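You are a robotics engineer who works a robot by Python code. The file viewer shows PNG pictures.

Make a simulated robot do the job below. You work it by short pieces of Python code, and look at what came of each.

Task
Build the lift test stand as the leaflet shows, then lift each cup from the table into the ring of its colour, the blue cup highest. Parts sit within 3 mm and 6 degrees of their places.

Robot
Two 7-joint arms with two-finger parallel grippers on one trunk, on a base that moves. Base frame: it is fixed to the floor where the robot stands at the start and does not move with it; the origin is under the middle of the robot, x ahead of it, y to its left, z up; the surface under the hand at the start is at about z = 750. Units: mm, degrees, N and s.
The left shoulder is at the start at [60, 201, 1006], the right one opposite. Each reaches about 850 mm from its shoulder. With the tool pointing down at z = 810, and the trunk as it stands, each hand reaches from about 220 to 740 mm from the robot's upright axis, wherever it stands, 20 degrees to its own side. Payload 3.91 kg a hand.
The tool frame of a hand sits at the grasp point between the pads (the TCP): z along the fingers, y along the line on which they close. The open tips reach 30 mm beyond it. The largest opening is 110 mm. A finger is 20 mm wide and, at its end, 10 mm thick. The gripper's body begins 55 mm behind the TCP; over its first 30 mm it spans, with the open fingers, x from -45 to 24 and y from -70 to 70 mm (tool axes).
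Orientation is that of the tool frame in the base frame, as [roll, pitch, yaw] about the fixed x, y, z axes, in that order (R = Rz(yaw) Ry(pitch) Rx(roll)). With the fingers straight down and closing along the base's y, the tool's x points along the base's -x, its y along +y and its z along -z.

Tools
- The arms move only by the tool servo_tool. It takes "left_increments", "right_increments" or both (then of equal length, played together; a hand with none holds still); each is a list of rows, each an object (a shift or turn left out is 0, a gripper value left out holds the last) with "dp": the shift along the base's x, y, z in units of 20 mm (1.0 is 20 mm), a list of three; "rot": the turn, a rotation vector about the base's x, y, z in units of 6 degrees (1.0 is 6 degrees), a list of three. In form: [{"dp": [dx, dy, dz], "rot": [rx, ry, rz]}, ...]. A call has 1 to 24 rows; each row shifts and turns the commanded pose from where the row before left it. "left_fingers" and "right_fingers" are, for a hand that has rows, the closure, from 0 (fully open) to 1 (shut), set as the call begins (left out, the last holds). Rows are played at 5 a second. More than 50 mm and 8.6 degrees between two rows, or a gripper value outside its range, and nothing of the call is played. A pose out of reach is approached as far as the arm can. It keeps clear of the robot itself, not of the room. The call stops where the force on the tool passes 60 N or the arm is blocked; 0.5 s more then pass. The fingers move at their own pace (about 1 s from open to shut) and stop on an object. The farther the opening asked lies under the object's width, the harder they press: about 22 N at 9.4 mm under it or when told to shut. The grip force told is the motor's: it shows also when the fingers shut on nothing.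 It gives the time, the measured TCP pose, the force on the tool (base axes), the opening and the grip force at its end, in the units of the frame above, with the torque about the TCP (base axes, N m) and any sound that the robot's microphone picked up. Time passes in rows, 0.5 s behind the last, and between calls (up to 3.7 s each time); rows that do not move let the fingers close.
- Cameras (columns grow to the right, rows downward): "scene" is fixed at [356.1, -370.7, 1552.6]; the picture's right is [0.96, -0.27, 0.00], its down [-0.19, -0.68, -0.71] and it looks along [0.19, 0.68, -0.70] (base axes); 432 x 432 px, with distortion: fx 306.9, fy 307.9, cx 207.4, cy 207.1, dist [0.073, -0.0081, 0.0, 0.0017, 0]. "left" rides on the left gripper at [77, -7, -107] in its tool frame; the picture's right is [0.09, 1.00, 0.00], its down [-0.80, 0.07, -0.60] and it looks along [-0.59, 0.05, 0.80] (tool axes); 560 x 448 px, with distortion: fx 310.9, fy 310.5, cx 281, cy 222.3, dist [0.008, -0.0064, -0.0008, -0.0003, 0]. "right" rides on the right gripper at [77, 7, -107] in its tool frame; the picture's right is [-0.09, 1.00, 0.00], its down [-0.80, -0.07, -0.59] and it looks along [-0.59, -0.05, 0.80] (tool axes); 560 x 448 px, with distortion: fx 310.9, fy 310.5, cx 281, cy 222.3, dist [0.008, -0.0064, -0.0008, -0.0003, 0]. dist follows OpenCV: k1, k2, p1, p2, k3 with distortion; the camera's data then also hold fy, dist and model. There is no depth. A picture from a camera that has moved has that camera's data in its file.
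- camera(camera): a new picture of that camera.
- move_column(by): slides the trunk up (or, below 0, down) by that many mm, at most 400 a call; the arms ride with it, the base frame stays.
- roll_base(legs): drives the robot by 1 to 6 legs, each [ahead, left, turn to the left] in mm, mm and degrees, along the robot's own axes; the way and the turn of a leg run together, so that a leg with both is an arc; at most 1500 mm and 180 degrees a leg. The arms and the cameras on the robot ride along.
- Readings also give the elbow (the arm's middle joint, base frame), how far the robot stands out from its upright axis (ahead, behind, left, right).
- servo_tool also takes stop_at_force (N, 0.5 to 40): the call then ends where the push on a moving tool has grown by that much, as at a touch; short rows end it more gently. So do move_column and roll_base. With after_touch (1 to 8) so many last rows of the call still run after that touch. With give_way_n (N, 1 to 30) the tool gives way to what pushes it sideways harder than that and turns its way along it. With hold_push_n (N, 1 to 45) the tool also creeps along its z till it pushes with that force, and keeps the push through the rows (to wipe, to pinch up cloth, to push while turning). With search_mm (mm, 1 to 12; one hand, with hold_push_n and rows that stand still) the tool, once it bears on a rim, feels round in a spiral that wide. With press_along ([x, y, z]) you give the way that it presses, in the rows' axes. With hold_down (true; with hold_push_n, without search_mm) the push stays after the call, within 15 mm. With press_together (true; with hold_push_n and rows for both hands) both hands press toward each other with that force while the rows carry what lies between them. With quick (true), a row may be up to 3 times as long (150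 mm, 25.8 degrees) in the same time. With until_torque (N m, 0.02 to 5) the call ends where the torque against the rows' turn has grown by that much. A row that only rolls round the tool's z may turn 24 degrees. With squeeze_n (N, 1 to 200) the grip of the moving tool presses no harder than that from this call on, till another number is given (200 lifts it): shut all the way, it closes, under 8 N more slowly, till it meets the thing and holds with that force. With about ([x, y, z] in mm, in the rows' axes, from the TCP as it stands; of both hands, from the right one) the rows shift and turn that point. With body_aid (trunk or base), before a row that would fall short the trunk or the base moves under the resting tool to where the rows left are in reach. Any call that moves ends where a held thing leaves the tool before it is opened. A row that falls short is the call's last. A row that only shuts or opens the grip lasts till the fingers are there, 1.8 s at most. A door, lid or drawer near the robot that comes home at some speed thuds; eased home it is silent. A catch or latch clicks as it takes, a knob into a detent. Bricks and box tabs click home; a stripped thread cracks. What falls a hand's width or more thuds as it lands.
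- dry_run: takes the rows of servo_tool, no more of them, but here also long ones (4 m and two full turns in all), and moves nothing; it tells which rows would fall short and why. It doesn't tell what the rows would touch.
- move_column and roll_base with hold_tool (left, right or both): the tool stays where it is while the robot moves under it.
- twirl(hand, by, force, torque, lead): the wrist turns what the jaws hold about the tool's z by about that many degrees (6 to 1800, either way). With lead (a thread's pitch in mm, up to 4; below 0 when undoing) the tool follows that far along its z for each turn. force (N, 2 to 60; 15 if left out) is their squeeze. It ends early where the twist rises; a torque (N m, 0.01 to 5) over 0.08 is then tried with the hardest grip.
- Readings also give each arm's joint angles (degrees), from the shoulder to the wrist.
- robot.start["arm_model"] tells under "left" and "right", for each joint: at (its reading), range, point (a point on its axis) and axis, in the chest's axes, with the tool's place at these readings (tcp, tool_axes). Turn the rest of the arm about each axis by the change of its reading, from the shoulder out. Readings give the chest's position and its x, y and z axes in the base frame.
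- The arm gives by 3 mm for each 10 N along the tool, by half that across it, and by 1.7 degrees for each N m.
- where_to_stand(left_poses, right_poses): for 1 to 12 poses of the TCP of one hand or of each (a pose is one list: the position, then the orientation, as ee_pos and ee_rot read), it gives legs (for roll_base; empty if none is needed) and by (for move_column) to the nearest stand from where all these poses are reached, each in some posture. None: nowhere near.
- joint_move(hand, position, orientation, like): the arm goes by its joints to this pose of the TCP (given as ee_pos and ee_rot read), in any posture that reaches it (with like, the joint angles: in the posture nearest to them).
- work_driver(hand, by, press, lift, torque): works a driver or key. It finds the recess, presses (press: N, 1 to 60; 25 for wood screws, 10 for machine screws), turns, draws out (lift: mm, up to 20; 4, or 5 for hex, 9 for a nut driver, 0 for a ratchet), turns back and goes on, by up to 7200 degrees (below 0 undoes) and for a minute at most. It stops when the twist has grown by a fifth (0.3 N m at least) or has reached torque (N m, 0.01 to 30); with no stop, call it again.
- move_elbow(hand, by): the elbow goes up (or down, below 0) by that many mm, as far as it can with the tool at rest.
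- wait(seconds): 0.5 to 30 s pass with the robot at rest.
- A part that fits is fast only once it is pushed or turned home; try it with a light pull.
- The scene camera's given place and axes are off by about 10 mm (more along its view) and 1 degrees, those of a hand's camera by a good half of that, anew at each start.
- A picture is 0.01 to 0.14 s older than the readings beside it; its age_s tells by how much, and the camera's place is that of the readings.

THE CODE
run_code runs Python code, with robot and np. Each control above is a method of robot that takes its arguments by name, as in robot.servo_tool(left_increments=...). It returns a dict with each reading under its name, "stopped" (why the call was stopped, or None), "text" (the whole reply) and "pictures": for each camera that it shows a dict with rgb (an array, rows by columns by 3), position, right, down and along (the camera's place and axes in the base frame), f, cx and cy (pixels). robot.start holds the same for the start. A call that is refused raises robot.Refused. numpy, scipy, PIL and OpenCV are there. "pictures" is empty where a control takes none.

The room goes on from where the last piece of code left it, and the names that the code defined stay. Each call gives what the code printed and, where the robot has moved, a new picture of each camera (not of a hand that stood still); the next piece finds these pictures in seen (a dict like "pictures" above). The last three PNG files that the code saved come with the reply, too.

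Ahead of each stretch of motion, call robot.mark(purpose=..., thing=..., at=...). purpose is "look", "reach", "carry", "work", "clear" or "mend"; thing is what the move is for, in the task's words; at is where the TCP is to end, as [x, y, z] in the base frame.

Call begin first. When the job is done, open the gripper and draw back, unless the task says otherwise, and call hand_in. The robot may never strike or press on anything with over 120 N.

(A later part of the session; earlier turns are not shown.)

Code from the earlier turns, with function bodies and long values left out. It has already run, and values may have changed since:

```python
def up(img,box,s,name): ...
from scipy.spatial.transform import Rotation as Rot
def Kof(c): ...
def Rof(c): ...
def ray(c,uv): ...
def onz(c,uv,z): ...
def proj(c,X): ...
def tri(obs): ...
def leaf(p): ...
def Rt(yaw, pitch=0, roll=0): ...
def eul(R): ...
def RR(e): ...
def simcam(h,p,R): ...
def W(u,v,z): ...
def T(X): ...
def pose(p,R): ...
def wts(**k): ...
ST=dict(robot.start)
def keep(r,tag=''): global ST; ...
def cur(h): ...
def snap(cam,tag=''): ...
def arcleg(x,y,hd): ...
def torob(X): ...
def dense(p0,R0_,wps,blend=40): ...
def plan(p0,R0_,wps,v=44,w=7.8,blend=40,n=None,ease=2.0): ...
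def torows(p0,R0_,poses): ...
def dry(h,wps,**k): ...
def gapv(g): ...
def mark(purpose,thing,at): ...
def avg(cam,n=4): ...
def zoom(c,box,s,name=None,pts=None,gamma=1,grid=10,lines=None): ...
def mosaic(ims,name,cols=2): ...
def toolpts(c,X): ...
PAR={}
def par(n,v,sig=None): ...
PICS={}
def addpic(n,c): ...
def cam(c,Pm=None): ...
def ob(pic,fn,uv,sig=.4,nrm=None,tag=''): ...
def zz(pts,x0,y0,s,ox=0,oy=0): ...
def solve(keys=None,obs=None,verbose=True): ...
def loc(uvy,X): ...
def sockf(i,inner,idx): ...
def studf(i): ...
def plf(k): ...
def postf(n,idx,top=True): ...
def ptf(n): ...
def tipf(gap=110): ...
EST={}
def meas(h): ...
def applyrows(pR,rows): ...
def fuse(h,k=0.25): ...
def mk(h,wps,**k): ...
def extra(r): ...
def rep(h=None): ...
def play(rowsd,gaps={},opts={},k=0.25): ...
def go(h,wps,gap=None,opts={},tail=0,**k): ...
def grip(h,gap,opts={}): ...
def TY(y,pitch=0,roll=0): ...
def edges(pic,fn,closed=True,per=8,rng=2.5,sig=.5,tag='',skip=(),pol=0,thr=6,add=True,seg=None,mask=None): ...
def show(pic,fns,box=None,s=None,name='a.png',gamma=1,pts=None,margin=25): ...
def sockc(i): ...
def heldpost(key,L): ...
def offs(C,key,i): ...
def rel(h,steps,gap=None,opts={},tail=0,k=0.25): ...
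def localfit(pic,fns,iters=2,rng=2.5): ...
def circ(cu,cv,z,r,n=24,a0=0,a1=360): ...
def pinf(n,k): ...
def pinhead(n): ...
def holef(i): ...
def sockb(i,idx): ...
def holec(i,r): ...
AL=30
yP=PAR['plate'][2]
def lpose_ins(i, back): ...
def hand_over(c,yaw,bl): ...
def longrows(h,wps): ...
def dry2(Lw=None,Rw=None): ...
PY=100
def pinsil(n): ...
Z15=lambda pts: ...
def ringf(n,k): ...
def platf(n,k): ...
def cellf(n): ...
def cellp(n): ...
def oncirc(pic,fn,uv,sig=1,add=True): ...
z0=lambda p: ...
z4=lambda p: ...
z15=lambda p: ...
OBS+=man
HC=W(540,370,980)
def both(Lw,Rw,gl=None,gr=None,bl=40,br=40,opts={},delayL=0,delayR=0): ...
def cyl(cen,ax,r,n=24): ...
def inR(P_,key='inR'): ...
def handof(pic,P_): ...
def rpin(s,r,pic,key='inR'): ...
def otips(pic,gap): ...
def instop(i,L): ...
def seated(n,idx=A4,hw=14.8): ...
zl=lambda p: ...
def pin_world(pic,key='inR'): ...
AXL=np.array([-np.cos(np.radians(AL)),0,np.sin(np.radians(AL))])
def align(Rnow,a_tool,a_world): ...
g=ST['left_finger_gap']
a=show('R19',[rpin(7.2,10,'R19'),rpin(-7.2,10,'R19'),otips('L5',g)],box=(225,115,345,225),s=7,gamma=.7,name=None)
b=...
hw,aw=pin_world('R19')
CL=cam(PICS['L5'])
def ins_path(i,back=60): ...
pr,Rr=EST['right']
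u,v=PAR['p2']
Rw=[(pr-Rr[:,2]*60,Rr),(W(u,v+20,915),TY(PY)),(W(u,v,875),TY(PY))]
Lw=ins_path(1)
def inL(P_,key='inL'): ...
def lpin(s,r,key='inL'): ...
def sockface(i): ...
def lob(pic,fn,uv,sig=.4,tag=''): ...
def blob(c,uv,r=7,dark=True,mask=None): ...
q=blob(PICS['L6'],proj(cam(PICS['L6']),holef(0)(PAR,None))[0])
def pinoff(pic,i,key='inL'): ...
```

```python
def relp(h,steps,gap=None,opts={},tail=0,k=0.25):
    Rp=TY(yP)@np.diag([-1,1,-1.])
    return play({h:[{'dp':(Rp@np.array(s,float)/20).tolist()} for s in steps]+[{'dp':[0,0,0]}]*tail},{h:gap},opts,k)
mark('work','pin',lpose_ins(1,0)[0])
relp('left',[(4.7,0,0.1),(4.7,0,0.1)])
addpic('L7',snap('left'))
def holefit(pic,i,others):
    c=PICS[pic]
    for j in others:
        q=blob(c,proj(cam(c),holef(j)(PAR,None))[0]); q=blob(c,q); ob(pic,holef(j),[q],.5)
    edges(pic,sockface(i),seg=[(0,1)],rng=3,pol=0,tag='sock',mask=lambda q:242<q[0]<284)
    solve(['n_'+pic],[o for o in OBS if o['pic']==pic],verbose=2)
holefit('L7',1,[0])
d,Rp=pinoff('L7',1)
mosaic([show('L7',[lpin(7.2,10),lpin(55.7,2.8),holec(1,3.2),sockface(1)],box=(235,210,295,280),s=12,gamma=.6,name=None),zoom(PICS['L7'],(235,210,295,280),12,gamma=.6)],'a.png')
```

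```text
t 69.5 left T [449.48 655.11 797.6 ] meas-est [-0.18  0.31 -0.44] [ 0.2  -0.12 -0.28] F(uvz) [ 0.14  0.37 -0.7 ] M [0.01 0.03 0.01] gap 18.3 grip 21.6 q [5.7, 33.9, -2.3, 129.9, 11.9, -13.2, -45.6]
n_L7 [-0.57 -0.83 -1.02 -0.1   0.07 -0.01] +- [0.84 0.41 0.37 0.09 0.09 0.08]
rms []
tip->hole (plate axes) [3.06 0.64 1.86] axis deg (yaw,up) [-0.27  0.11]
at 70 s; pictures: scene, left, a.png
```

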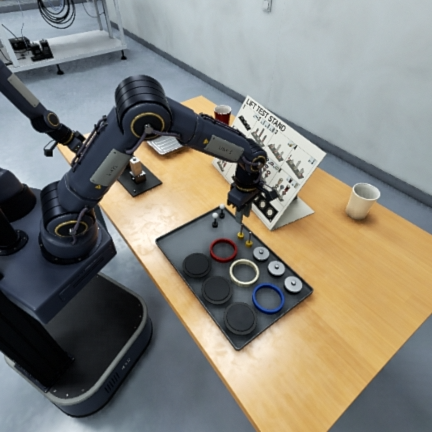

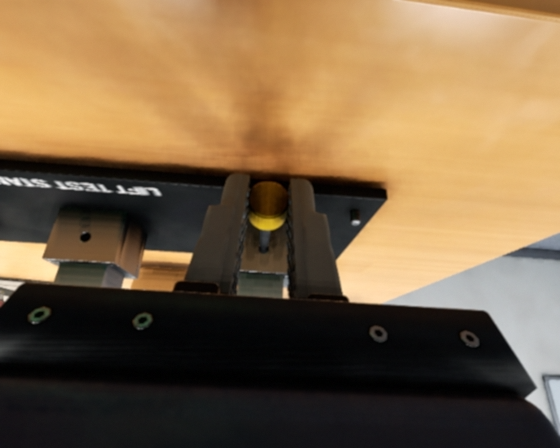

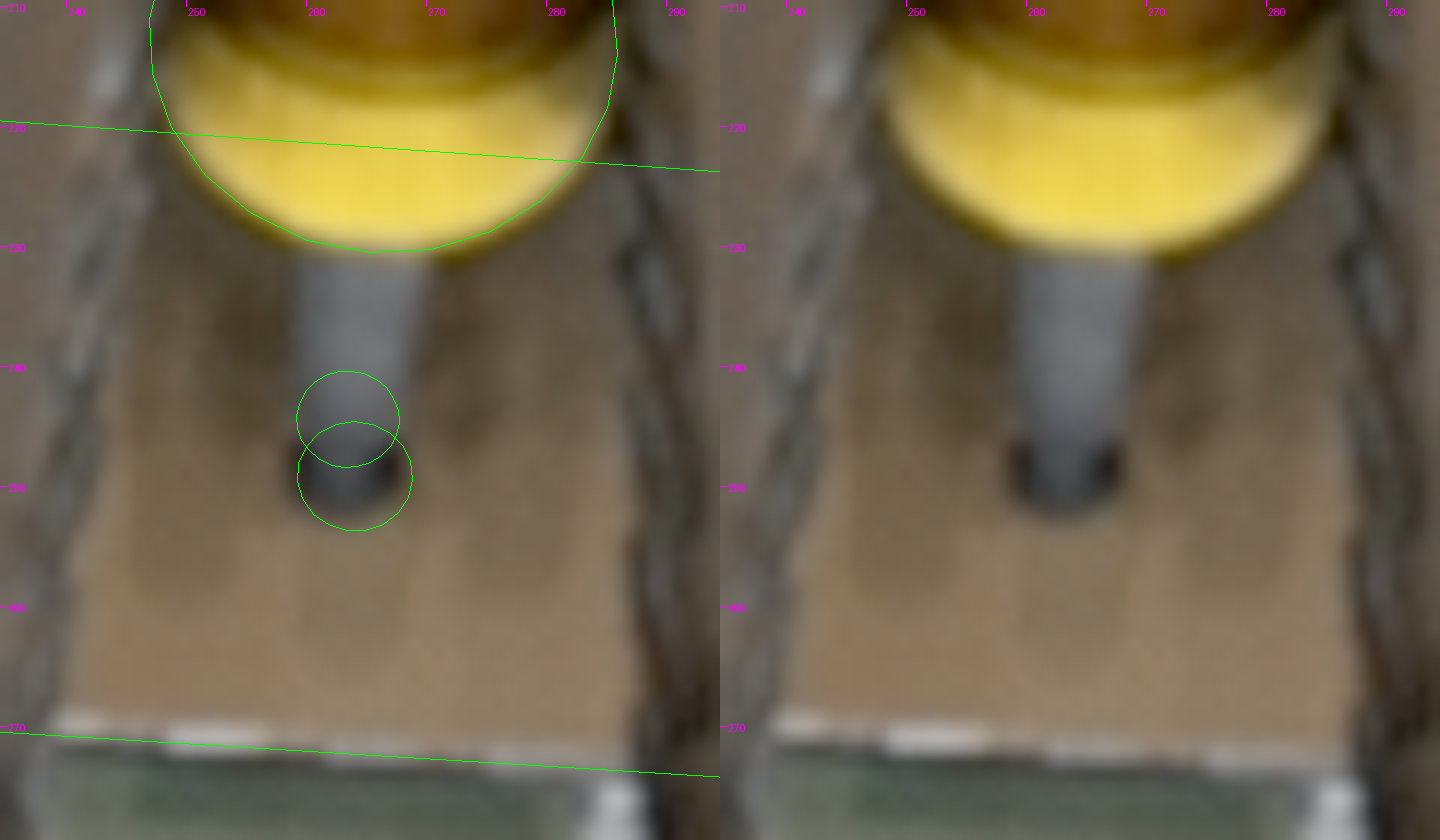

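```python
mark('work','pin',lpose_ins(1,0)[0])
a0=cur('left')[0]
relp('left',[(1,0.1,1.0),(2,0,0),(2,0,0),(3,0,0),(3,0,0),(3,0,0)]+[(4.5,0,0)]*8+[(2,0,0),(1.5,0,0),(1.5,0,0)],opts={'stop_at_force':5})
print(Rp.T@(cur('left')[0]-a0))
addpic('L8',snap('left'))
mosaic([show('L8',[lpin(7.2,10),lpin(55.7,2.8),holec(1,3.2),sockface(1)],box=(215,160,315,280),s=7,gamma=.6,name=None),zoom(PICS['L8'],(215,160,315,280),7,gamma=.6)],'a.png')
```

```text
["stopped in row 4 (left hand): the force on the tool changed by as much as was asked; the commanded pose now lies on the row's line, as far along as the tool got"]
STOP stopped in row 4 (left hand): the force on the tool changed by as much as was asked; the commanded pose now lies on the row's line, as far along as the tool got
t 70.7 left T [451.29 655.93 799.8 ] meas-est [-53.31  -0.38   0.87] [ 0.15 -0.09 -0.11] F(uvz) [-1.24 -0.17  1.3 ] M [ 0.01 -0.01  0.01] gap 18.3 grip 22.1 q [5.2, 33.9, -2.5, 129.5, 12.1, -12.7, -45.5]
[1.82 0.77 2.2 ]
at 71 s; pictures: scene, a.png
```

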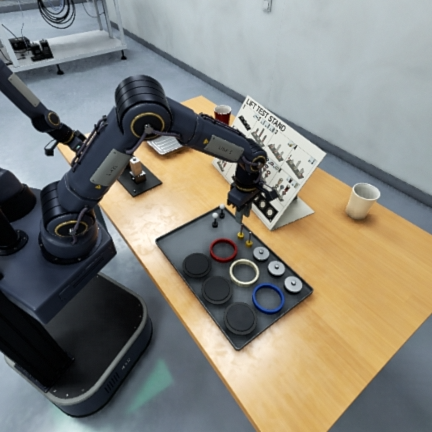

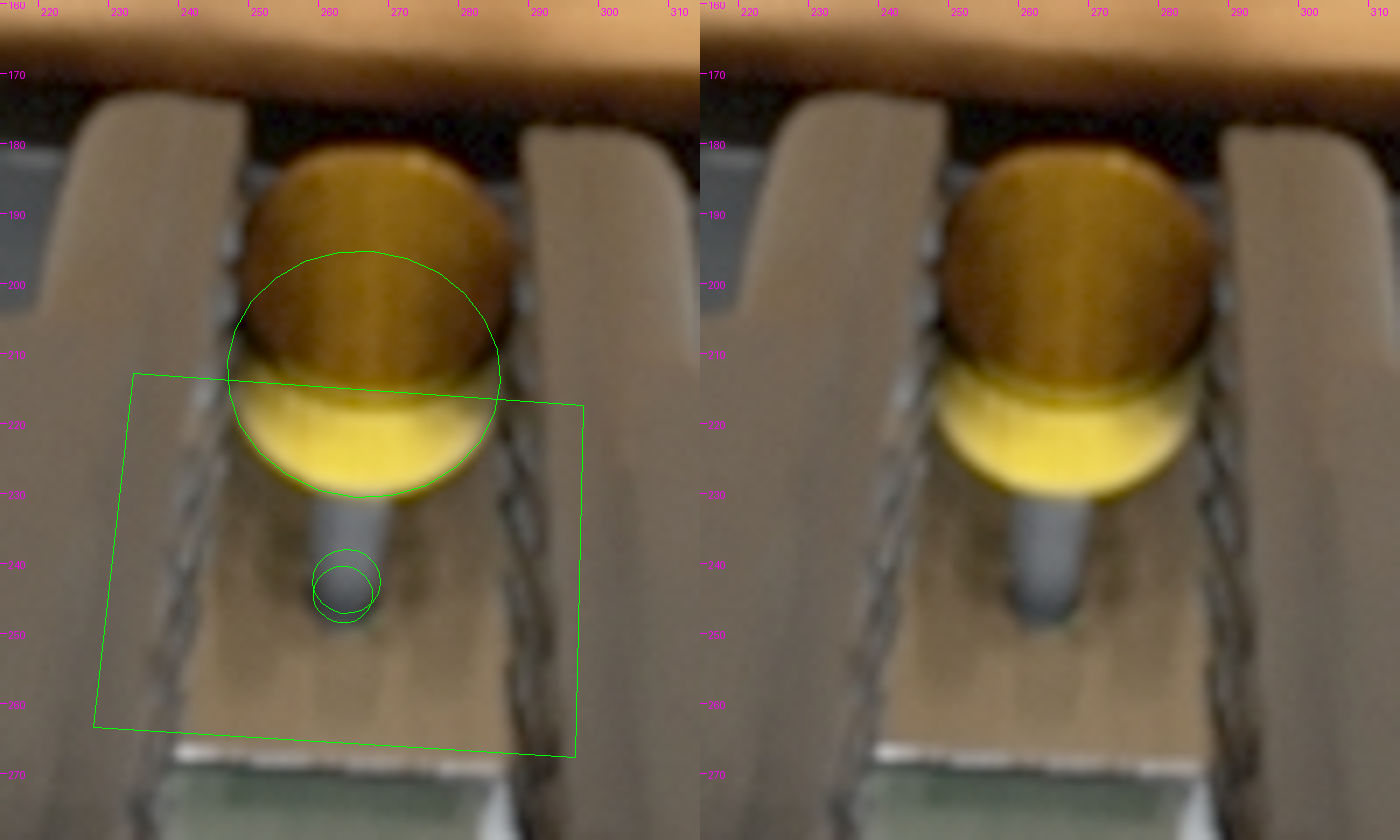

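```python
mark('work','pin',lpose_ins(1,0)[0])
a0=cur('left')[0]
relp('left',[(0,0,0)]*3,opts={'hold_push_n':7,'search_mm':2,'press_along':Rp[:,0].tolist()})
print(Rp.T@(cur('left')[0]-a0), Rp.T@(lpose_ins(1,0)[0]-cur('left')[0]))
addpic('L9',snap('left'))
mosaic([show('L9',[lpin(7.2,10),lpin(55.7,2.8),holec(1,3.2),sockface(1)],box=(215,160,315,280),s=7,gamma=.6,name=None),zoom(PICS['L9'],(215,160,315,280),7,gamma=.6)],'a.png')
```

```text
['the left tool went since the first touch: [44.2, 17.8, 1.1]', 'stopped in row 3 (left hand): it sank and bears again, or is held from two sides; the commanded pose is now the measured one']
STOP stopped in row 3 (left hand): it sank and bears again, or is held from two sides; the commanded pose is now the measured one
t 77.6 left T [499.32 656.59 799.9 ] meas-est [48.04  0.66  0.1 ] [-0.38  1.39  0.1 ] F(uvz) [-1.52 -0.07  1.9 ] M [-0.01 -0.07  0.02] gap 18.3 grip 21.9 q [-4.6, 38.0, -9.4, 120.0, 17.5, -5.1, -44.8]
[48.04 -0.5   0.1 ] [ 1.26 -0.55 -2.32]
at 78 s; pictures: scene, left, a.png
```

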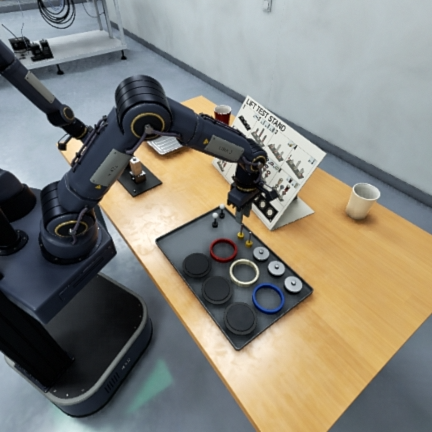

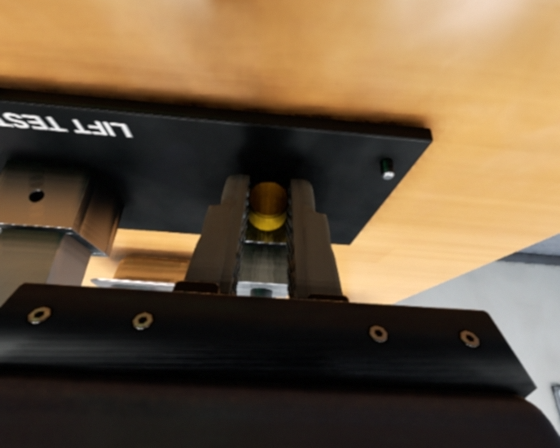

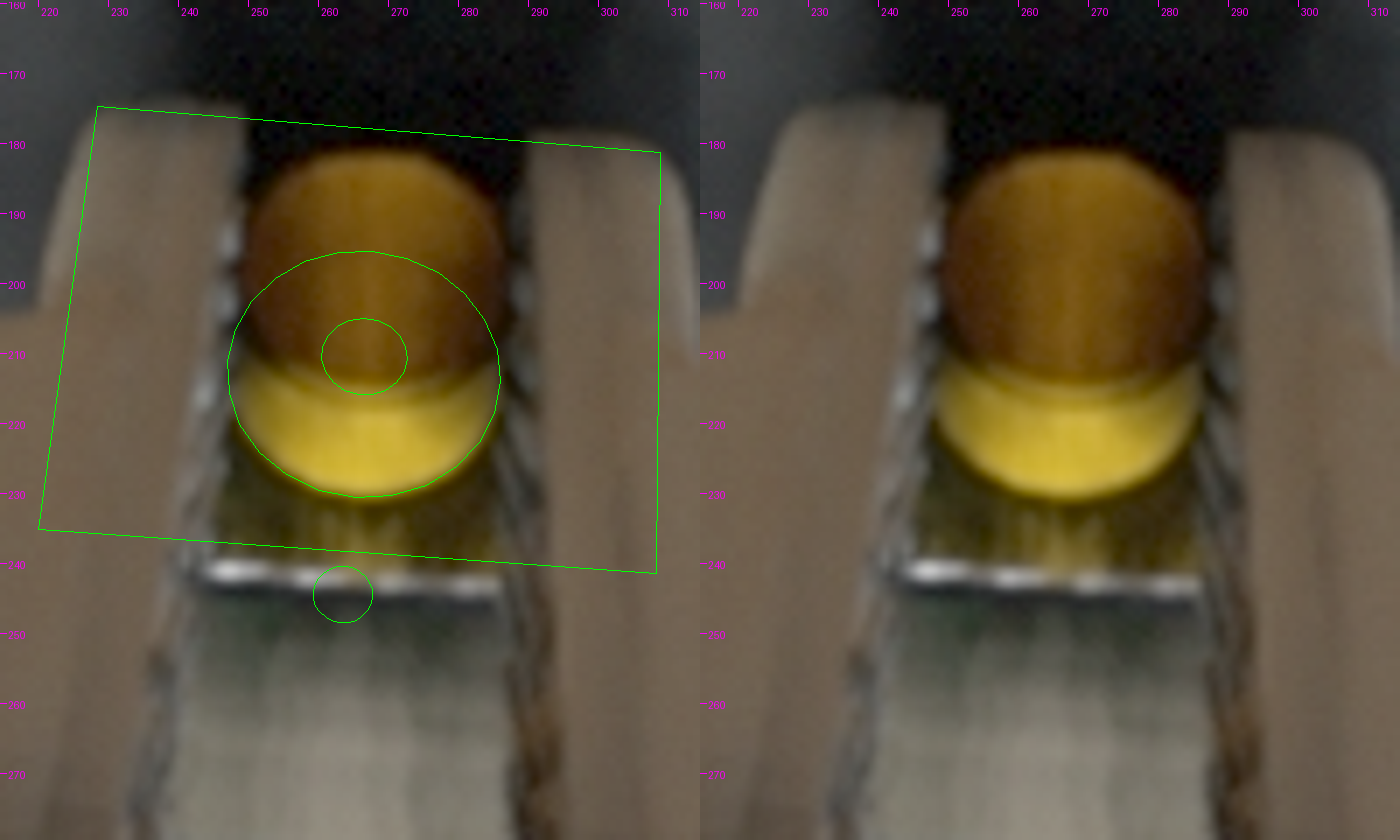

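```python
mark('work','pin',lpose_ins(1,3)[0])
a0=cur('left')[0]
relp('left',[(0,0,0),(0,0,0),(-1.5,0,0),(-1.7,0,0)],gap=25)
grip('left',0)
addpic('L10',snap('left')); a1=cur('left')[0]
relp('left',[(1,0,0)]*6,opts={'stop_at_force':6})
addpic('L11',snap('left'))
print(Rp.T@(a1-a0),Rp.T@(cur('left')[0]-a0))
mosaic([zoom(PICS[n],(235,170,305,260),7,gamma=.6) for n in('L9','L10','L11')],'a.png',3)
for n in('L9','L10','L11'):
    g=PICS[n]['rgb'].astype(float)[222:252,262:271].mean(1); print(n,(g[:,0]).round().astype(int).tolist(),'\n  ',g[:,2].round().astype(int).tolist())
```

```text
t 79.2 left T [496.45 656.07 801.  ] meas-est [ 0.33 -0.44  1.1 ] [0. 0. 0.] F(uvz) [-0.36 -0.4   0.7 ] M [-0.01 -0.02  0.01] gap 25.3 grip 0.0 q [-4.6, 37.7, -9.4, 120.5, 17.4, -5.3, -44.7]
t 79.9 left T [496.23 656.05 800.3 ] meas-est [ 0.03 -0.35  0.12] [0.09 0.1  0.05] F(uvz) [-0.85  0.    0.8 ] M [-0.03 -0.01  0.02] gap 18.1 grip 22.2 q [-4.7, 37.8, -9.4, 120.4, 17.4, -5.3, -44.7]
["stopped in row 5 (left hand): the force on the tool changed by as much as was asked; the commanded pose now lies on the row's line, as far along as the tool got"]
STOP stopped in row 5 (left hand): the force on the tool changed by as much as was asked; the commanded pose now lies on the row's line, as far along as the tool got
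t 81.5 left T [497.11 655.82 800.5 ] meas-est [-5.1  -0.69  0.31] [-0.01  0.09 -0.  ] F(uvz) [-1.21 -0.08  0.6 ] M [ 0.01 -0.03 -0.04] gap 18.1 grip 21.9 q [-4.7, 37.9, -9.5, 120.1, 17.4, -5.1, -44.7]
[-3.1  -0.47  0.4 ] [-2.23 -0.71  0.6 ]
L9 [172, 175, 177, 179, 181, 184, 181, 160, 107, 53, 31, 32, 38, 45, 52, 58, 64, 70, 76, 89, 96, 73, 35, 15, 14, 17, 20, 23, 26, 30] 
   [19, 19, 19, 19, 19, 22, 27, 27, 10, 0, 0, 1, 4, 6, 8, 9, 12, 17, 25, 47, 67, 58, 30, 14, 14, 15, 17, 19, 21, 24]
L10 [174, 176, 177, 178, 181, 185, 184, 164, 112, 55, 30, 29, 34, 42, 50, 56, 60, 66, 72, 76, 79, 96, 104, 67, 22, 11, 14, 18, 21, 24] 
   [20, 20, 19, 18, 19, 22, 29, 29, 12, 0, 0, 1, 4, 7, 10, 10, 10, 13, 17, 22, 32, 61, 83, 57, 19, 11, 13, 15, 18, 20]
L11 [177, 181, 183, 183, 182, 181, 177, 156, 106, 55, 34, 37, 44, 52, 60, 67, 73, 79, 83, 87, 97, 98, 67, 29, 14, 14, 18, 22, 24, 27] 
   [21, 21, 20, 19, 19, 20, 25, 25, 10, 0, 0, 3, 7, 10, 12, 14, 17, 20, 25, 33, 54, 69, 52, 25, 14, 15, 17, 18, 20, 22]
at 82 s; pictures: scene, a.png
```

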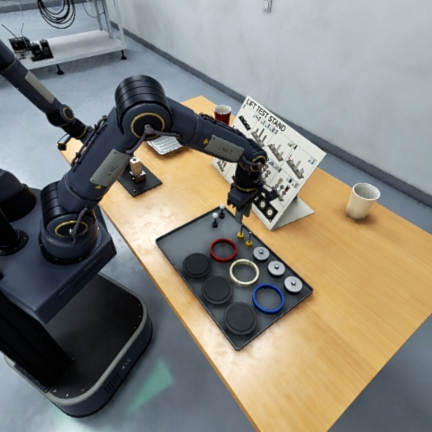

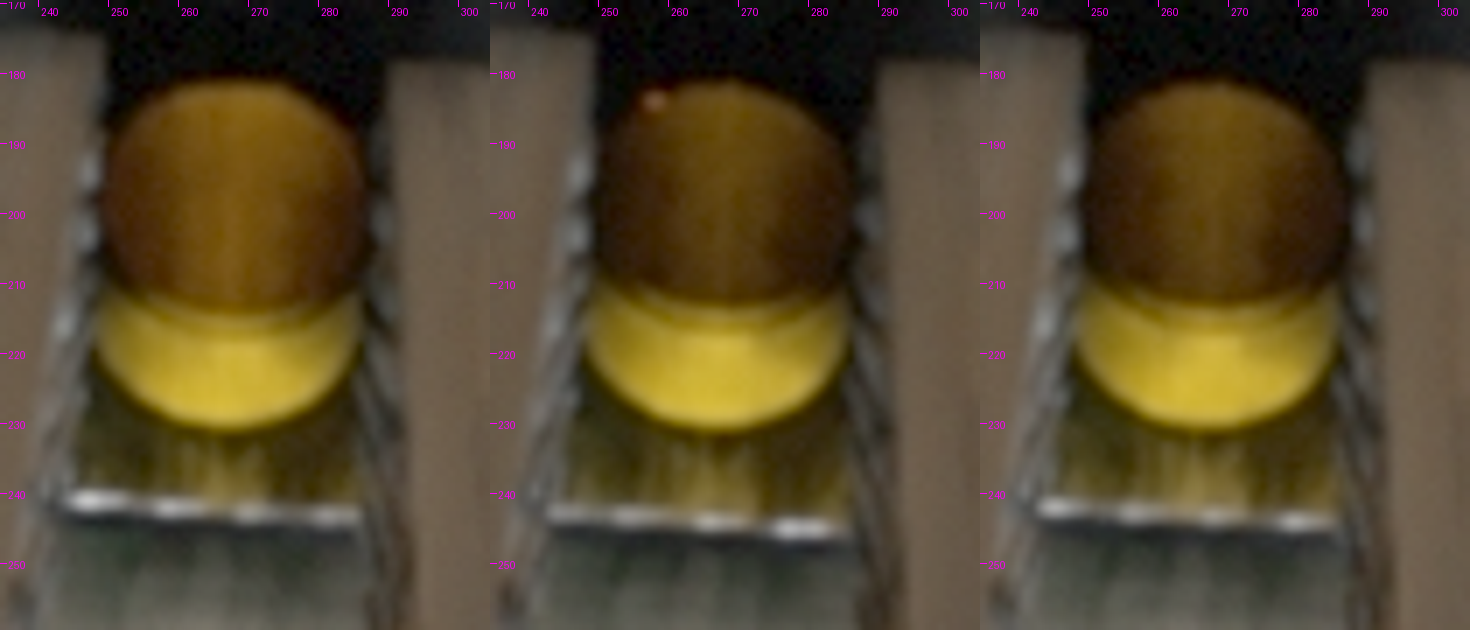

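```python
mark('mend','pin',lpose_ins(1,3)[0])
a0=cur('left')[0]
grip('left',25)
relp('left',[(-2,0,-.2),(-1.5,0,-.2)])
grip('left',0)
addpic('L12',snap('left')); a1=cur('left')[0]
relp('left',[(0,0,0)]*6,opts={'hold_push_n':7,'press_along':Rp[:,0].tolist()})
addpic('L13',snap('left'))
print(Rp.T@(a1-a0),Rp.T@(cur('left')[0]-a0))
def headgap(n):
    g=PICS[n]['rgb'].astype(float)[218:262,262:271].mean(1); y=np.arange(218,262)
    r=g[:,0]-g[:,2]; dr=-np.gradient(r); j=np.argmax(dr); e1=(y[j-2:j+3]*dr[j-2:j+3]).sum()/dr[j-2:j+3].sum()
    b=g[:,2].copy(); b[:j+4]=0; b[j+22:]=0; k=np.argmax(b); w=b[k-1:k+2]-b[k-2:k+3].min(); e2=(y[k-1:k+2]*w).sum()/w.sum(); print(n,'head edge',round(e1,2),'socket edge',round(e2,2),'diff',round(e2-e1,2))
for n in('L9','L10','L11','L12','L13'): headgap(n)
mosaic([zoom(PICS[n],(235,170,305,260),7,gamma=.6) for n in('L9','L12','L13')],'a.png',3)
```

```text
t 82.3 left T [498.85 655.91 799.5 ] meas-est [ 1.74  0.09 -1.  ] [0.09 0.   0.05] F(uvz) [-0.22  0.83 -0.9 ] M [ 0.02 -0.01  0.03] gap 25.4 grip 0.1 q [-5.0, 38.1, -9.7, 120.0, 17.5, -5.0, -44.6]
t 82.9 left T [496.02 656.34 799.5 ] meas-est [ 2.24  0.59 -0.5 ] [ 0.08  0.   -0.06] F(uvz) [0.11 0.28 0.2 ] M [-0.03  0.01  0.03] gap 25.4 grip 0.0 q [-4.4, 37.8, -9.2, 120.6, 17.2, -5.5, -44.7]
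t 83.7 left T [495.51 656.11 799.9 ] meas-est [1.16 0.21 0.03] [ 0.06  0.1  -0.04] F(uvz) [-0.97  0.26 -0.2 ] M [-0.    0.02  0.02] gap 18.6 grip 22.4 q [-4.6, 37.7, -9.4, 120.6, 17.3, -5.4, -44.7]
t 85.1 left T [495.67 656.26 799.9 ] meas-est [1.21 0.34 0.02] [-0.04  0.39  0.01] F(uvz) [-7.42  0.45  3.8 ] M [-0.03  0.06 -0.01] gap 18.5 grip 22.0 q [-5.2, 37.9, -10.0, 120.2, 17.5, -4.6, -44.6]
[-1.6   0.32 -0.6 ] [-1.43  0.47 -0.6 ]
L9 head edge 229.98 socket edge 242.12 diff 12.14
L10 head edge 230.05 socket edge 243.97 diff 13.92
L11 head edge 229.94 socket edge 242.99 diff 13.05
L12 head edge 233.57 socket edge 245.99 diff 12.42
L13 head edge 233.58 socket edge 246.06 diff 12.48
at 85 s; pictures: scene, a.png
```

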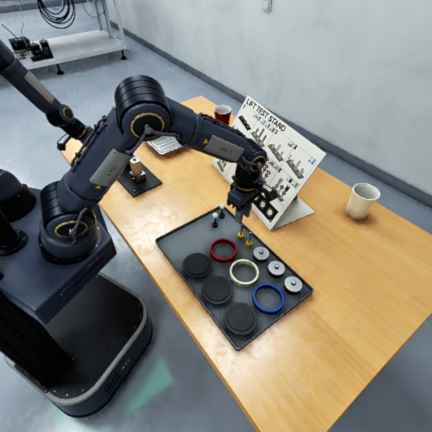

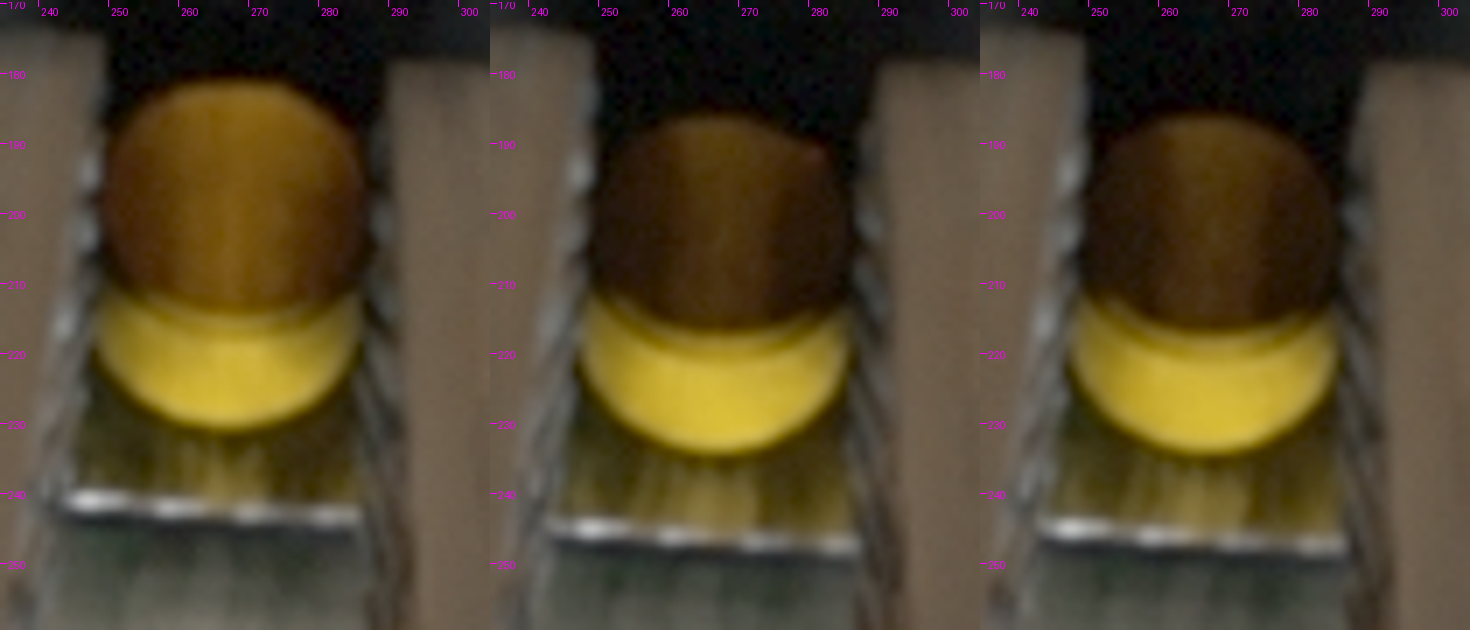

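```python
HL,HR=hand_over(HC,-55,58); preL=(HL[0]-HL[1][:,2]*40,HL[1])
mark('clear','pin',EST['left'][0]+W(-20,0,110))
grip('left',40); EST['left']=cur('left')
for n in('p2','p3'): edges('R20',pinhead(n),per=1,rng=2.5,tag='head')
for k in(0,1): edges('R20',ringf('rR',k),per=1,rng=2.5,tag='ring',thr=10)
solve(['n_R20'],[o for o in OBS if o['pic']=='R20'],verbose=2)
C=cam(PICS['R20']); EST['right']=((C['p']+EST['right'][0])/2,EST['right'][1]); print(T(C['p']))
pl_,Rl=EST['left']; u,v=PAR['p2']
mark('reach','pin',W(u,v,820))
both([(pl_-Rl[:,2]*35,Rl),(pl_+W(-25,-15,115),TY(yP-4,AL))],[(W(u,v,820),TY(PY))],bl=15)
addpic('L14',snap('left'))
grip('right',0); addpic('R21',snap('right'))
def seatpin(i,s,r,gap=0): 
    return lambda P_,c: cyl(holef(i)(P_,c)[0]-Rp[:,0]*(s+gap),Rp[:,0],r)
mosaic([show('L14',[seatpin(1,0,10),seatpin(1,14.4,10),sockface(1)],s=8,gamma=.6,name=None)],'a.png',1)
```

```text
t 86.8 left T [494.22 656.38 799.7 ] meas-est [-1.45  0.12 -0.2 ] [-0.09  0.3  -0.15] F(uvz) [ 0.14  0.37 -0.5 ] M [0.04 0.03 0.01] gap 40.4 grip 0.0 q [-5.3, 37.7, -10.3, 120.3, 17.4, -4.3, -44.6]
n_R20 [-0.09 -0.37  0.79  0.01  0.05  0.02] +- [0.29 0.3  0.29 0.07 0.08 0.06]
rms []
[679.56 -28.39 875.46]
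t 88.2 left T [472.76 640.33 914.7 ] meas-est [ 3.54 -1.05  0.  ] [-0.03 -0.8   0.41] F(uvz) [-0.34 -0.62 -0.5 ] M [ 0.03 -0.    0.02] gap 40.4 grip 0.0 q [-31.0, 18.4, -31.8, 124.5, 13.6, 12.3, -39.0]
t 88.2 right T [679.63 -27.29 819.1 ] meas-est [-0.33  1.32 -0.9 ] [-0.   0.   0.2] F(uvz) [ 1.19 -0.24 -0.3 ] M [ 0.    0.   -0.01] gap 26.3 grip 0.0 q [38.3, 31.2, -5.6, 89.5, -16.2, 46.8, -110.9]
t 89.1 right T [678.08 -27.99 820.5 ] meas-est [-1.79  0.29  0.73] [0.08 0.12 0.15] F(uvz) [-0.02 -0.63 -0.4 ] M [-0.02  0.04 -0.03] gap 5.1 grip 22.4 q [38.4, 31.2, -5.6, 89.4, -16.1, 46.8, -111.0]
at 89 s; pictures: scene, right, left, a.png
```

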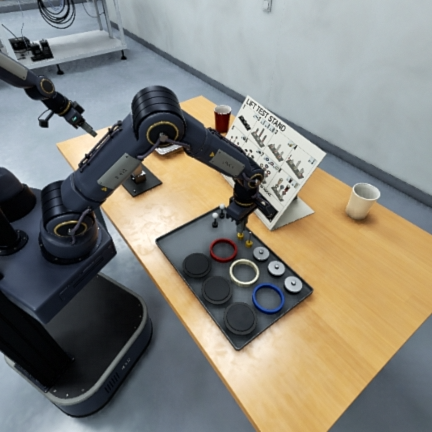

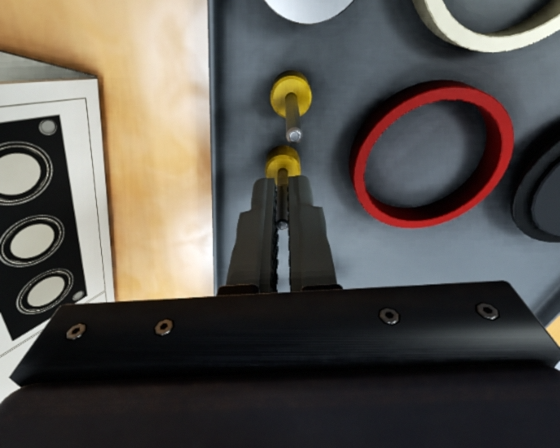

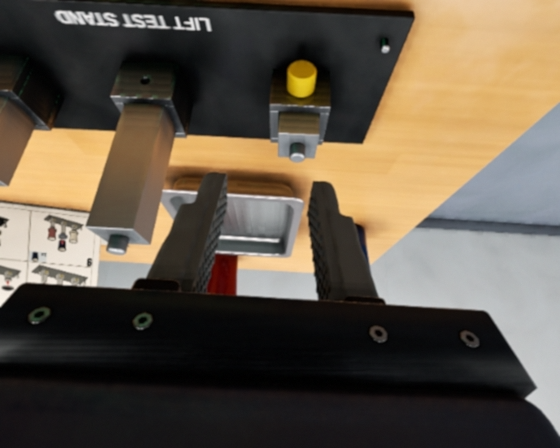

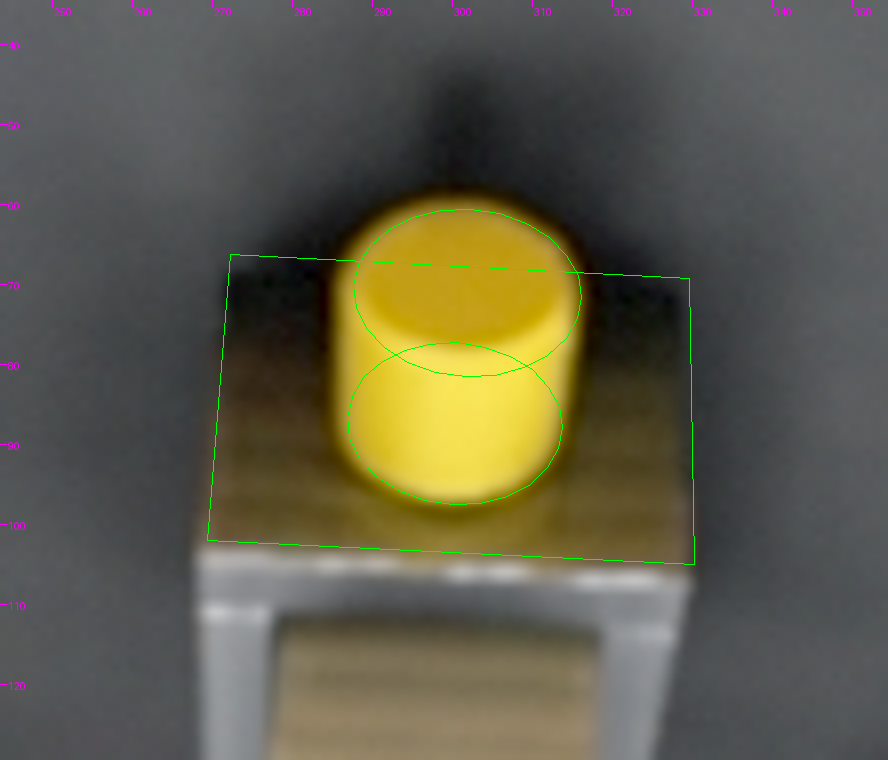

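```python
def to_handover(tag,lmid=None):
    p0=T(EST['right'][0]); mark('carry','pin',HR[0])
    both((lmid or [])+[preL],[(W(p0[0],p0[1],925),TY(PY)),HR],gl=40,br=35,bl=25)
    addpic('R'+tag,snap('right'));addpic('L'+tag,snap('left'))
    return fit_handover(tag)
def fit_handover(tag,key=None,reset=True):
    key=key or 'inR'+tag; r,l='R'+tag,'L'+tag
    if reset: par(key,[0.5,0,56.8,0.3,0],np.array([1.5,.3,.7,.7,.3]))
    for it in range(3):
        C=cam(PICS[r]); q0=proj(C,rpin(-7.2,0,r,key)(PAR,C))[0]; Cl=cam(PICS[l]); q1=proj(Cl,rpin(7.2,0,r,key)(PAR,Cl))[0];q2=proj(Cl,rpin(-7.2,0,r,key)(PAR,Cl))[0]
        rg=4 if it==0 else 2.5
        o=[edges(r,rpin(-7.2,9.8,r,key),per=1,rng=rg,add=False,mask=lambda q:q[1]<q0[1]-2,thr=12),
           edges(l,rpin(7.2,9.8,r,key),per=1,rng=rg,add=False,mask=lambda q:q[1]>q1[1]+3,thr=20),
           edges(l,rpin(-7.2,9.8,r,key),per=1,rng=rg,add=False,mask=lambda q:q[1]<q2[1]-3,thr=12)]
        qt=proj(C,rpin(56.7,0,r,key)(PAR,C))[0]; qt=blob(PICS[r],qt,6,dark=False); qt=blob(PICS[r],qt,6,dark=False)
        o.append(lob(r,rpin(56.7,0,r,key),[qt],.7))
        solve([key,'n_'+r,'n_'+l],[a for a in o if len(a['uv'])],verbose=2*(it==2))
    a=show(r,[rpin(7.2,9.8,r,key),rpin(-7.2,9.8,r,key),rpin(56.7,0,r,key),otips(l,ST['left_finger_gap'])],box=(225,125,345,245),s=6,gamma=.7,name=None)
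    b=show(l,[rpin(7.2,9.8,r,key),rpin(-7.2,9.8,r,key),otips(r,5.1)],box=(205,135,325,255),s=6,gamma=.7,name=None)
    mosaic([a,b],'a.png')
    hw,aw=pin_world(r,key); CL=cam(PICS[l]); print('head in left',CL['R'].T@(hw-CL['p']),'axis',CL['R'].T@aw); return hw,aw,CL
hw,aw,CL=to_handover('h2')
```

```text
t 92.3 left T [ 510.11  414.98 1008.  ] meas-est [ 1.73 -0.18 -0.78] [-0.45 -0.06  0.06] F(uvz) [ 0.49 -0.4   0.4 ] M [-0.01  0.03 -0.01] gap 40.4 grip 0.2 q [6.1, 24.3, 32.8, 119.3, 51.0, 21.6, -103.0]
t 92.3 right T [ 568.51  331.02 1007.7 ] meas-est [-0.34  2.22 -0.18] [-0.35 -0.02  0.15] F(uvz) [-0.22 -0.02 -0.6 ] M [ 0.01 -0.01  0.  ] gap 5.1 grip 22.0 q [26.7, 26.5, 19.5, 96.9, 29.7, 79.3, -119.4]
inRh2 [ 0.59 -0.09 56.63  0.86 -0.08] +- [0.27 0.12 0.59 0.38 0.21]
n_Rh2 [-0.14 -0.22  0.1   0.01  0.01  0.01] +- [0.68 0.64 0.33 0.08 0.08 0.08]
n_Lh2 [ 0.14  0.22 -0.1   0.01  0.01  0.01] +- [0.68 0.64 0.33 0.08 0.08 0.08]
rms []
head in left [-4.43 -1.24 59.5 ] axis [-0.87  0.    0.49]
at 92 s; pictures: scene, right, left, a.png
```

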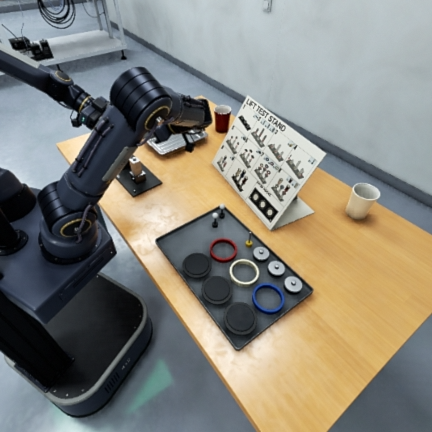

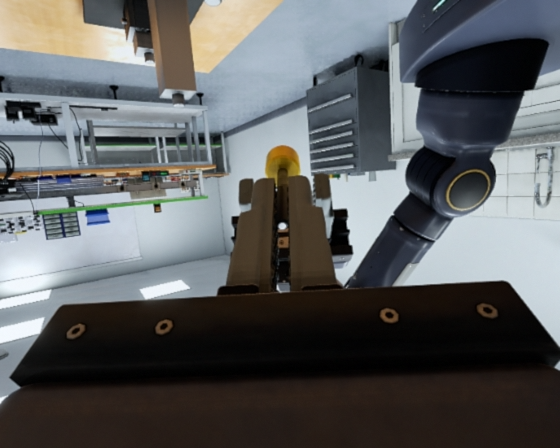

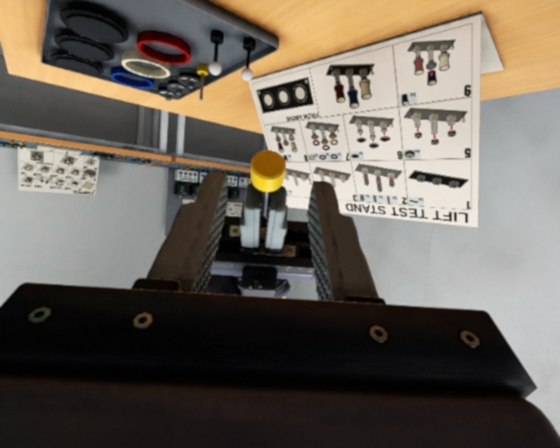

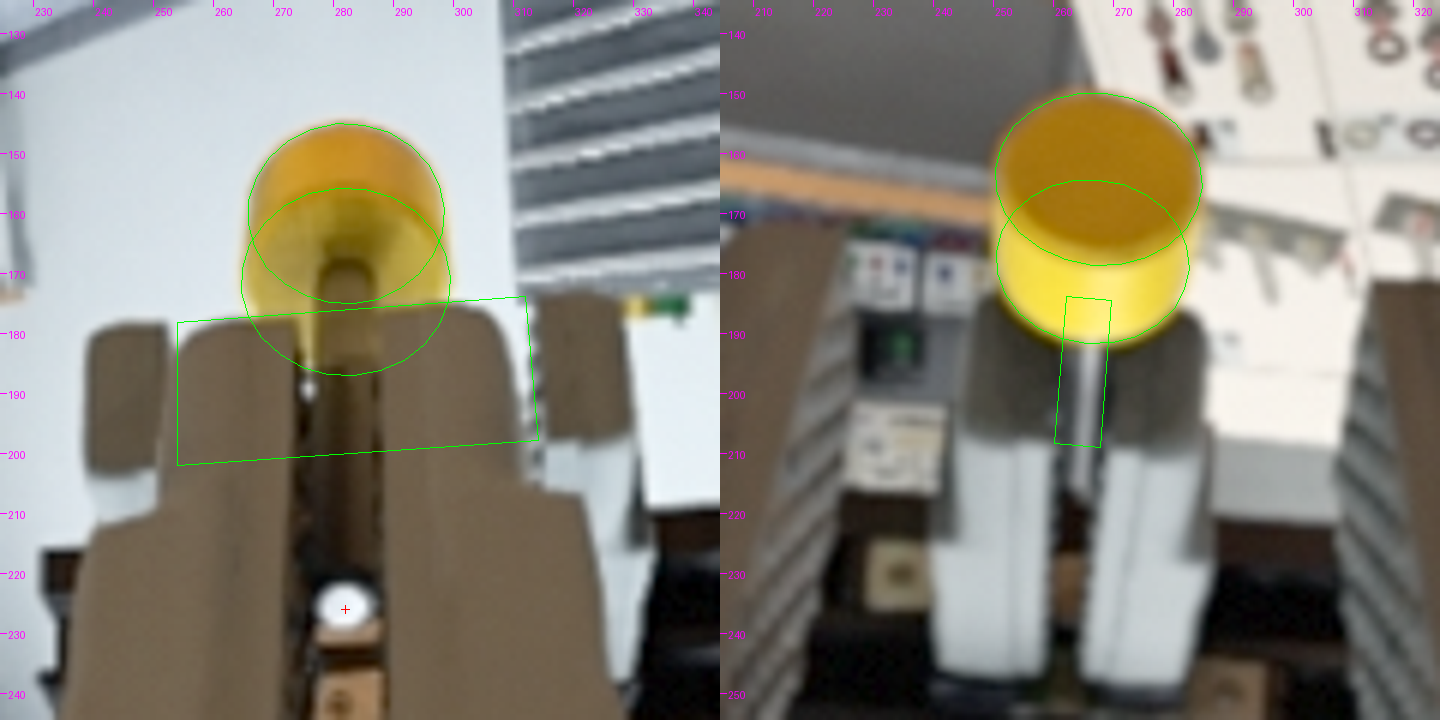

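```python
def take_left(tag,hw,aw,CL,aim=np.array([-6.7,0,22.3])):
    EST['left']=((CL['p']*2+EST['left'][0])/3,EST['left'][1])
    Rl=align(EST['left'][1],AXL,aw); tgt=hw-Rl@aim
    mark('reach','pin',tgt)
    go('left',[(tgt,Rl)],gap=32,v=20)
    grip('left',0); rep('right')
    addpic('R'+tag+'b',snap('right'));addpic('L'+tag+'b',snap('left'))
    hw,aw=pin_world('R'+tag+'b','inR'+tag); C=cam(PICS['L'+tag+'b']); h=C['R'].T@(hw-C['p']); a=C['R'].T@aw
    print('head in left',h,'axis',a,np.degrees(np.arctan2(a[2],-a[0]))); return h,a
h,a=take_left('h2',hw,aw,CL)
def fit_inL(pic,key):
    for it in range(3):
        C=cam(PICS[pic]); q1=proj(C,lpin(7.2,0,key)(PAR,C))[0]
        o=[edges(pic,lpin(7.2,9.8,key),per=1,rng=4 if it==0 else 2,add=False,mask=lambda q:q[1]>q1[1]+8,thr=15)]
        solve([key],o,verbose=(it==2))
    return o
par('inL2',[h[0],0,h[2],np.degrees(np.arctan2(a[2],-a[0]))-30,0],np.array([1,.3,1,.01,.01])); fit_inL('Lh2b','inL2')
par('inL1',[-4.5,0,22.1,0,0],np.array([1,.3,1,.01,.01])); fit_inL('L5','inL1')
if 17<ST['left_finger_gap']<20:
    HEADL=PAR['inL2'][:3]*[1,0,1]
    pr,Rr=EST['right']; u,v=PAR['p3']
    Rw=[(pr-Rr[:,2]*60,Rr),(W(u,v+20,915),TY(PY)),(W(u,v,875),TY(PY))]; Lw=ins_path(0,57)
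    mark('carry','pin',lpose_ins(0,0)[0])
    grip('right',26)
    both(Lw,Rw,bl=[60,30],br=[25,20],delayL=3)
    addpic('R22',snap('right'));addpic('L15',snap('left'))
    mosaic([show('L15',[lpin(7.2,9.8,'inL2'),lpin(55.7,2.8,'inL2'),holec(0,3.2),sockface(0)],box=(235,210,295,280),s=12,gamma=.6,name=None),zoom(PICS['L15'],(235,210,295,280),12,gamma=.6)],'a.png')
    show('L15',[seatpin(1,0,10),seatpin(1,15.4,10),sockface(1)],s=8,gamma=.6,name='b.png')
```

```text
t 93.5 left T [528.18 390.08 985.7 ] meas-est [ 0.96  0.74 -0.27] [-0.25 -0.27  0.26] F(uvz) [-0.95  0.04 -0.5 ] M [-0.   -0.01 -0.03] gap 32.2 grip 0.1 q [6.9, 33.1, 38.2, 118.3, 55.0, 12.5, -109.4]
t 94.5 left T [527.72 389.72 985.7 ] meas-est [ 0.27  0.2  -0.2 ] [-0.33 -0.18  0.12] F(uvz) [-1.19 -2.01  1.1 ] M [-0.02 -0.02 -0.13] gap 18.5 grip 22.0 q [6.8, 33.0, 38.1, 118.3, 54.9, 12.8, -109.3]
t 94.5 right T [ 569.83  329.98 1007.7 ] meas-est [ 1.06  0.63 -0.13] [ 0.09  0.18 -0.17] F(uvz) [ 2.09  1.56 -0.7 ] M [ 0.   -0.05 -0.03] gap 5.1 grip 21.9 q [27.0, 26.7, 19.5, 97.0, 30.0, 79.3, -119.7]
head in left [-6.3   0.46 22.58] axis [-0.86 -0.    0.51] 30.9283365318677
inL2 [-6.32  0.05 22.43  0.93  0.  ] +- [0.63 0.15 0.78 0.01 0.01]
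rms []
inL1 [-4.57  0.06 21.98 -0.    0.  ] +- [0.62 0.15 0.78 0.01 0.01]
rms []
t 95.3 right T [ 569.5   329.68 1008.1 ] meas-est [0.73 0.33 0.27] [ 0.06  0.22 -0.08] F(uvz) [ 0.64 -0.56  1.5 ] M [0.01 0.01 0.01] gap 26.2 grip 0.0 q [27.0, 26.6, 19.5, 97.1, 30.0, 79.4, -119.7]
t 98.9 left T [445.81 538.16 798.9 ] meas-est [ 0.9  -1.41  1.7 ] [ 0.27 -0.49 -0.33] F(uvz) [-0.26 -0.12 -0.2 ] M [0.03 0.01 0.03] gap 18.5 grip 22.1 q [-25.7, 41.4, -11.0, 136.7, 21.8, -24.0, -29.2]
t 98.9 right T [680.18 -69.41 874.  ] meas-est [ 1.03 -0.73 -1.  ] [ 0.12 -0.08 -0.  ] F(uvz) [-0.31 -0.53 -0.1 ] M [-0.01 -0.03  0.  ] gap 26.2 grip 0.1 q [42.7, 26.7, -3.9, 83.5, -14.4, 56.0, -117.3]
at 99 s; pictures: scene, right, left, a.png, b.png
```

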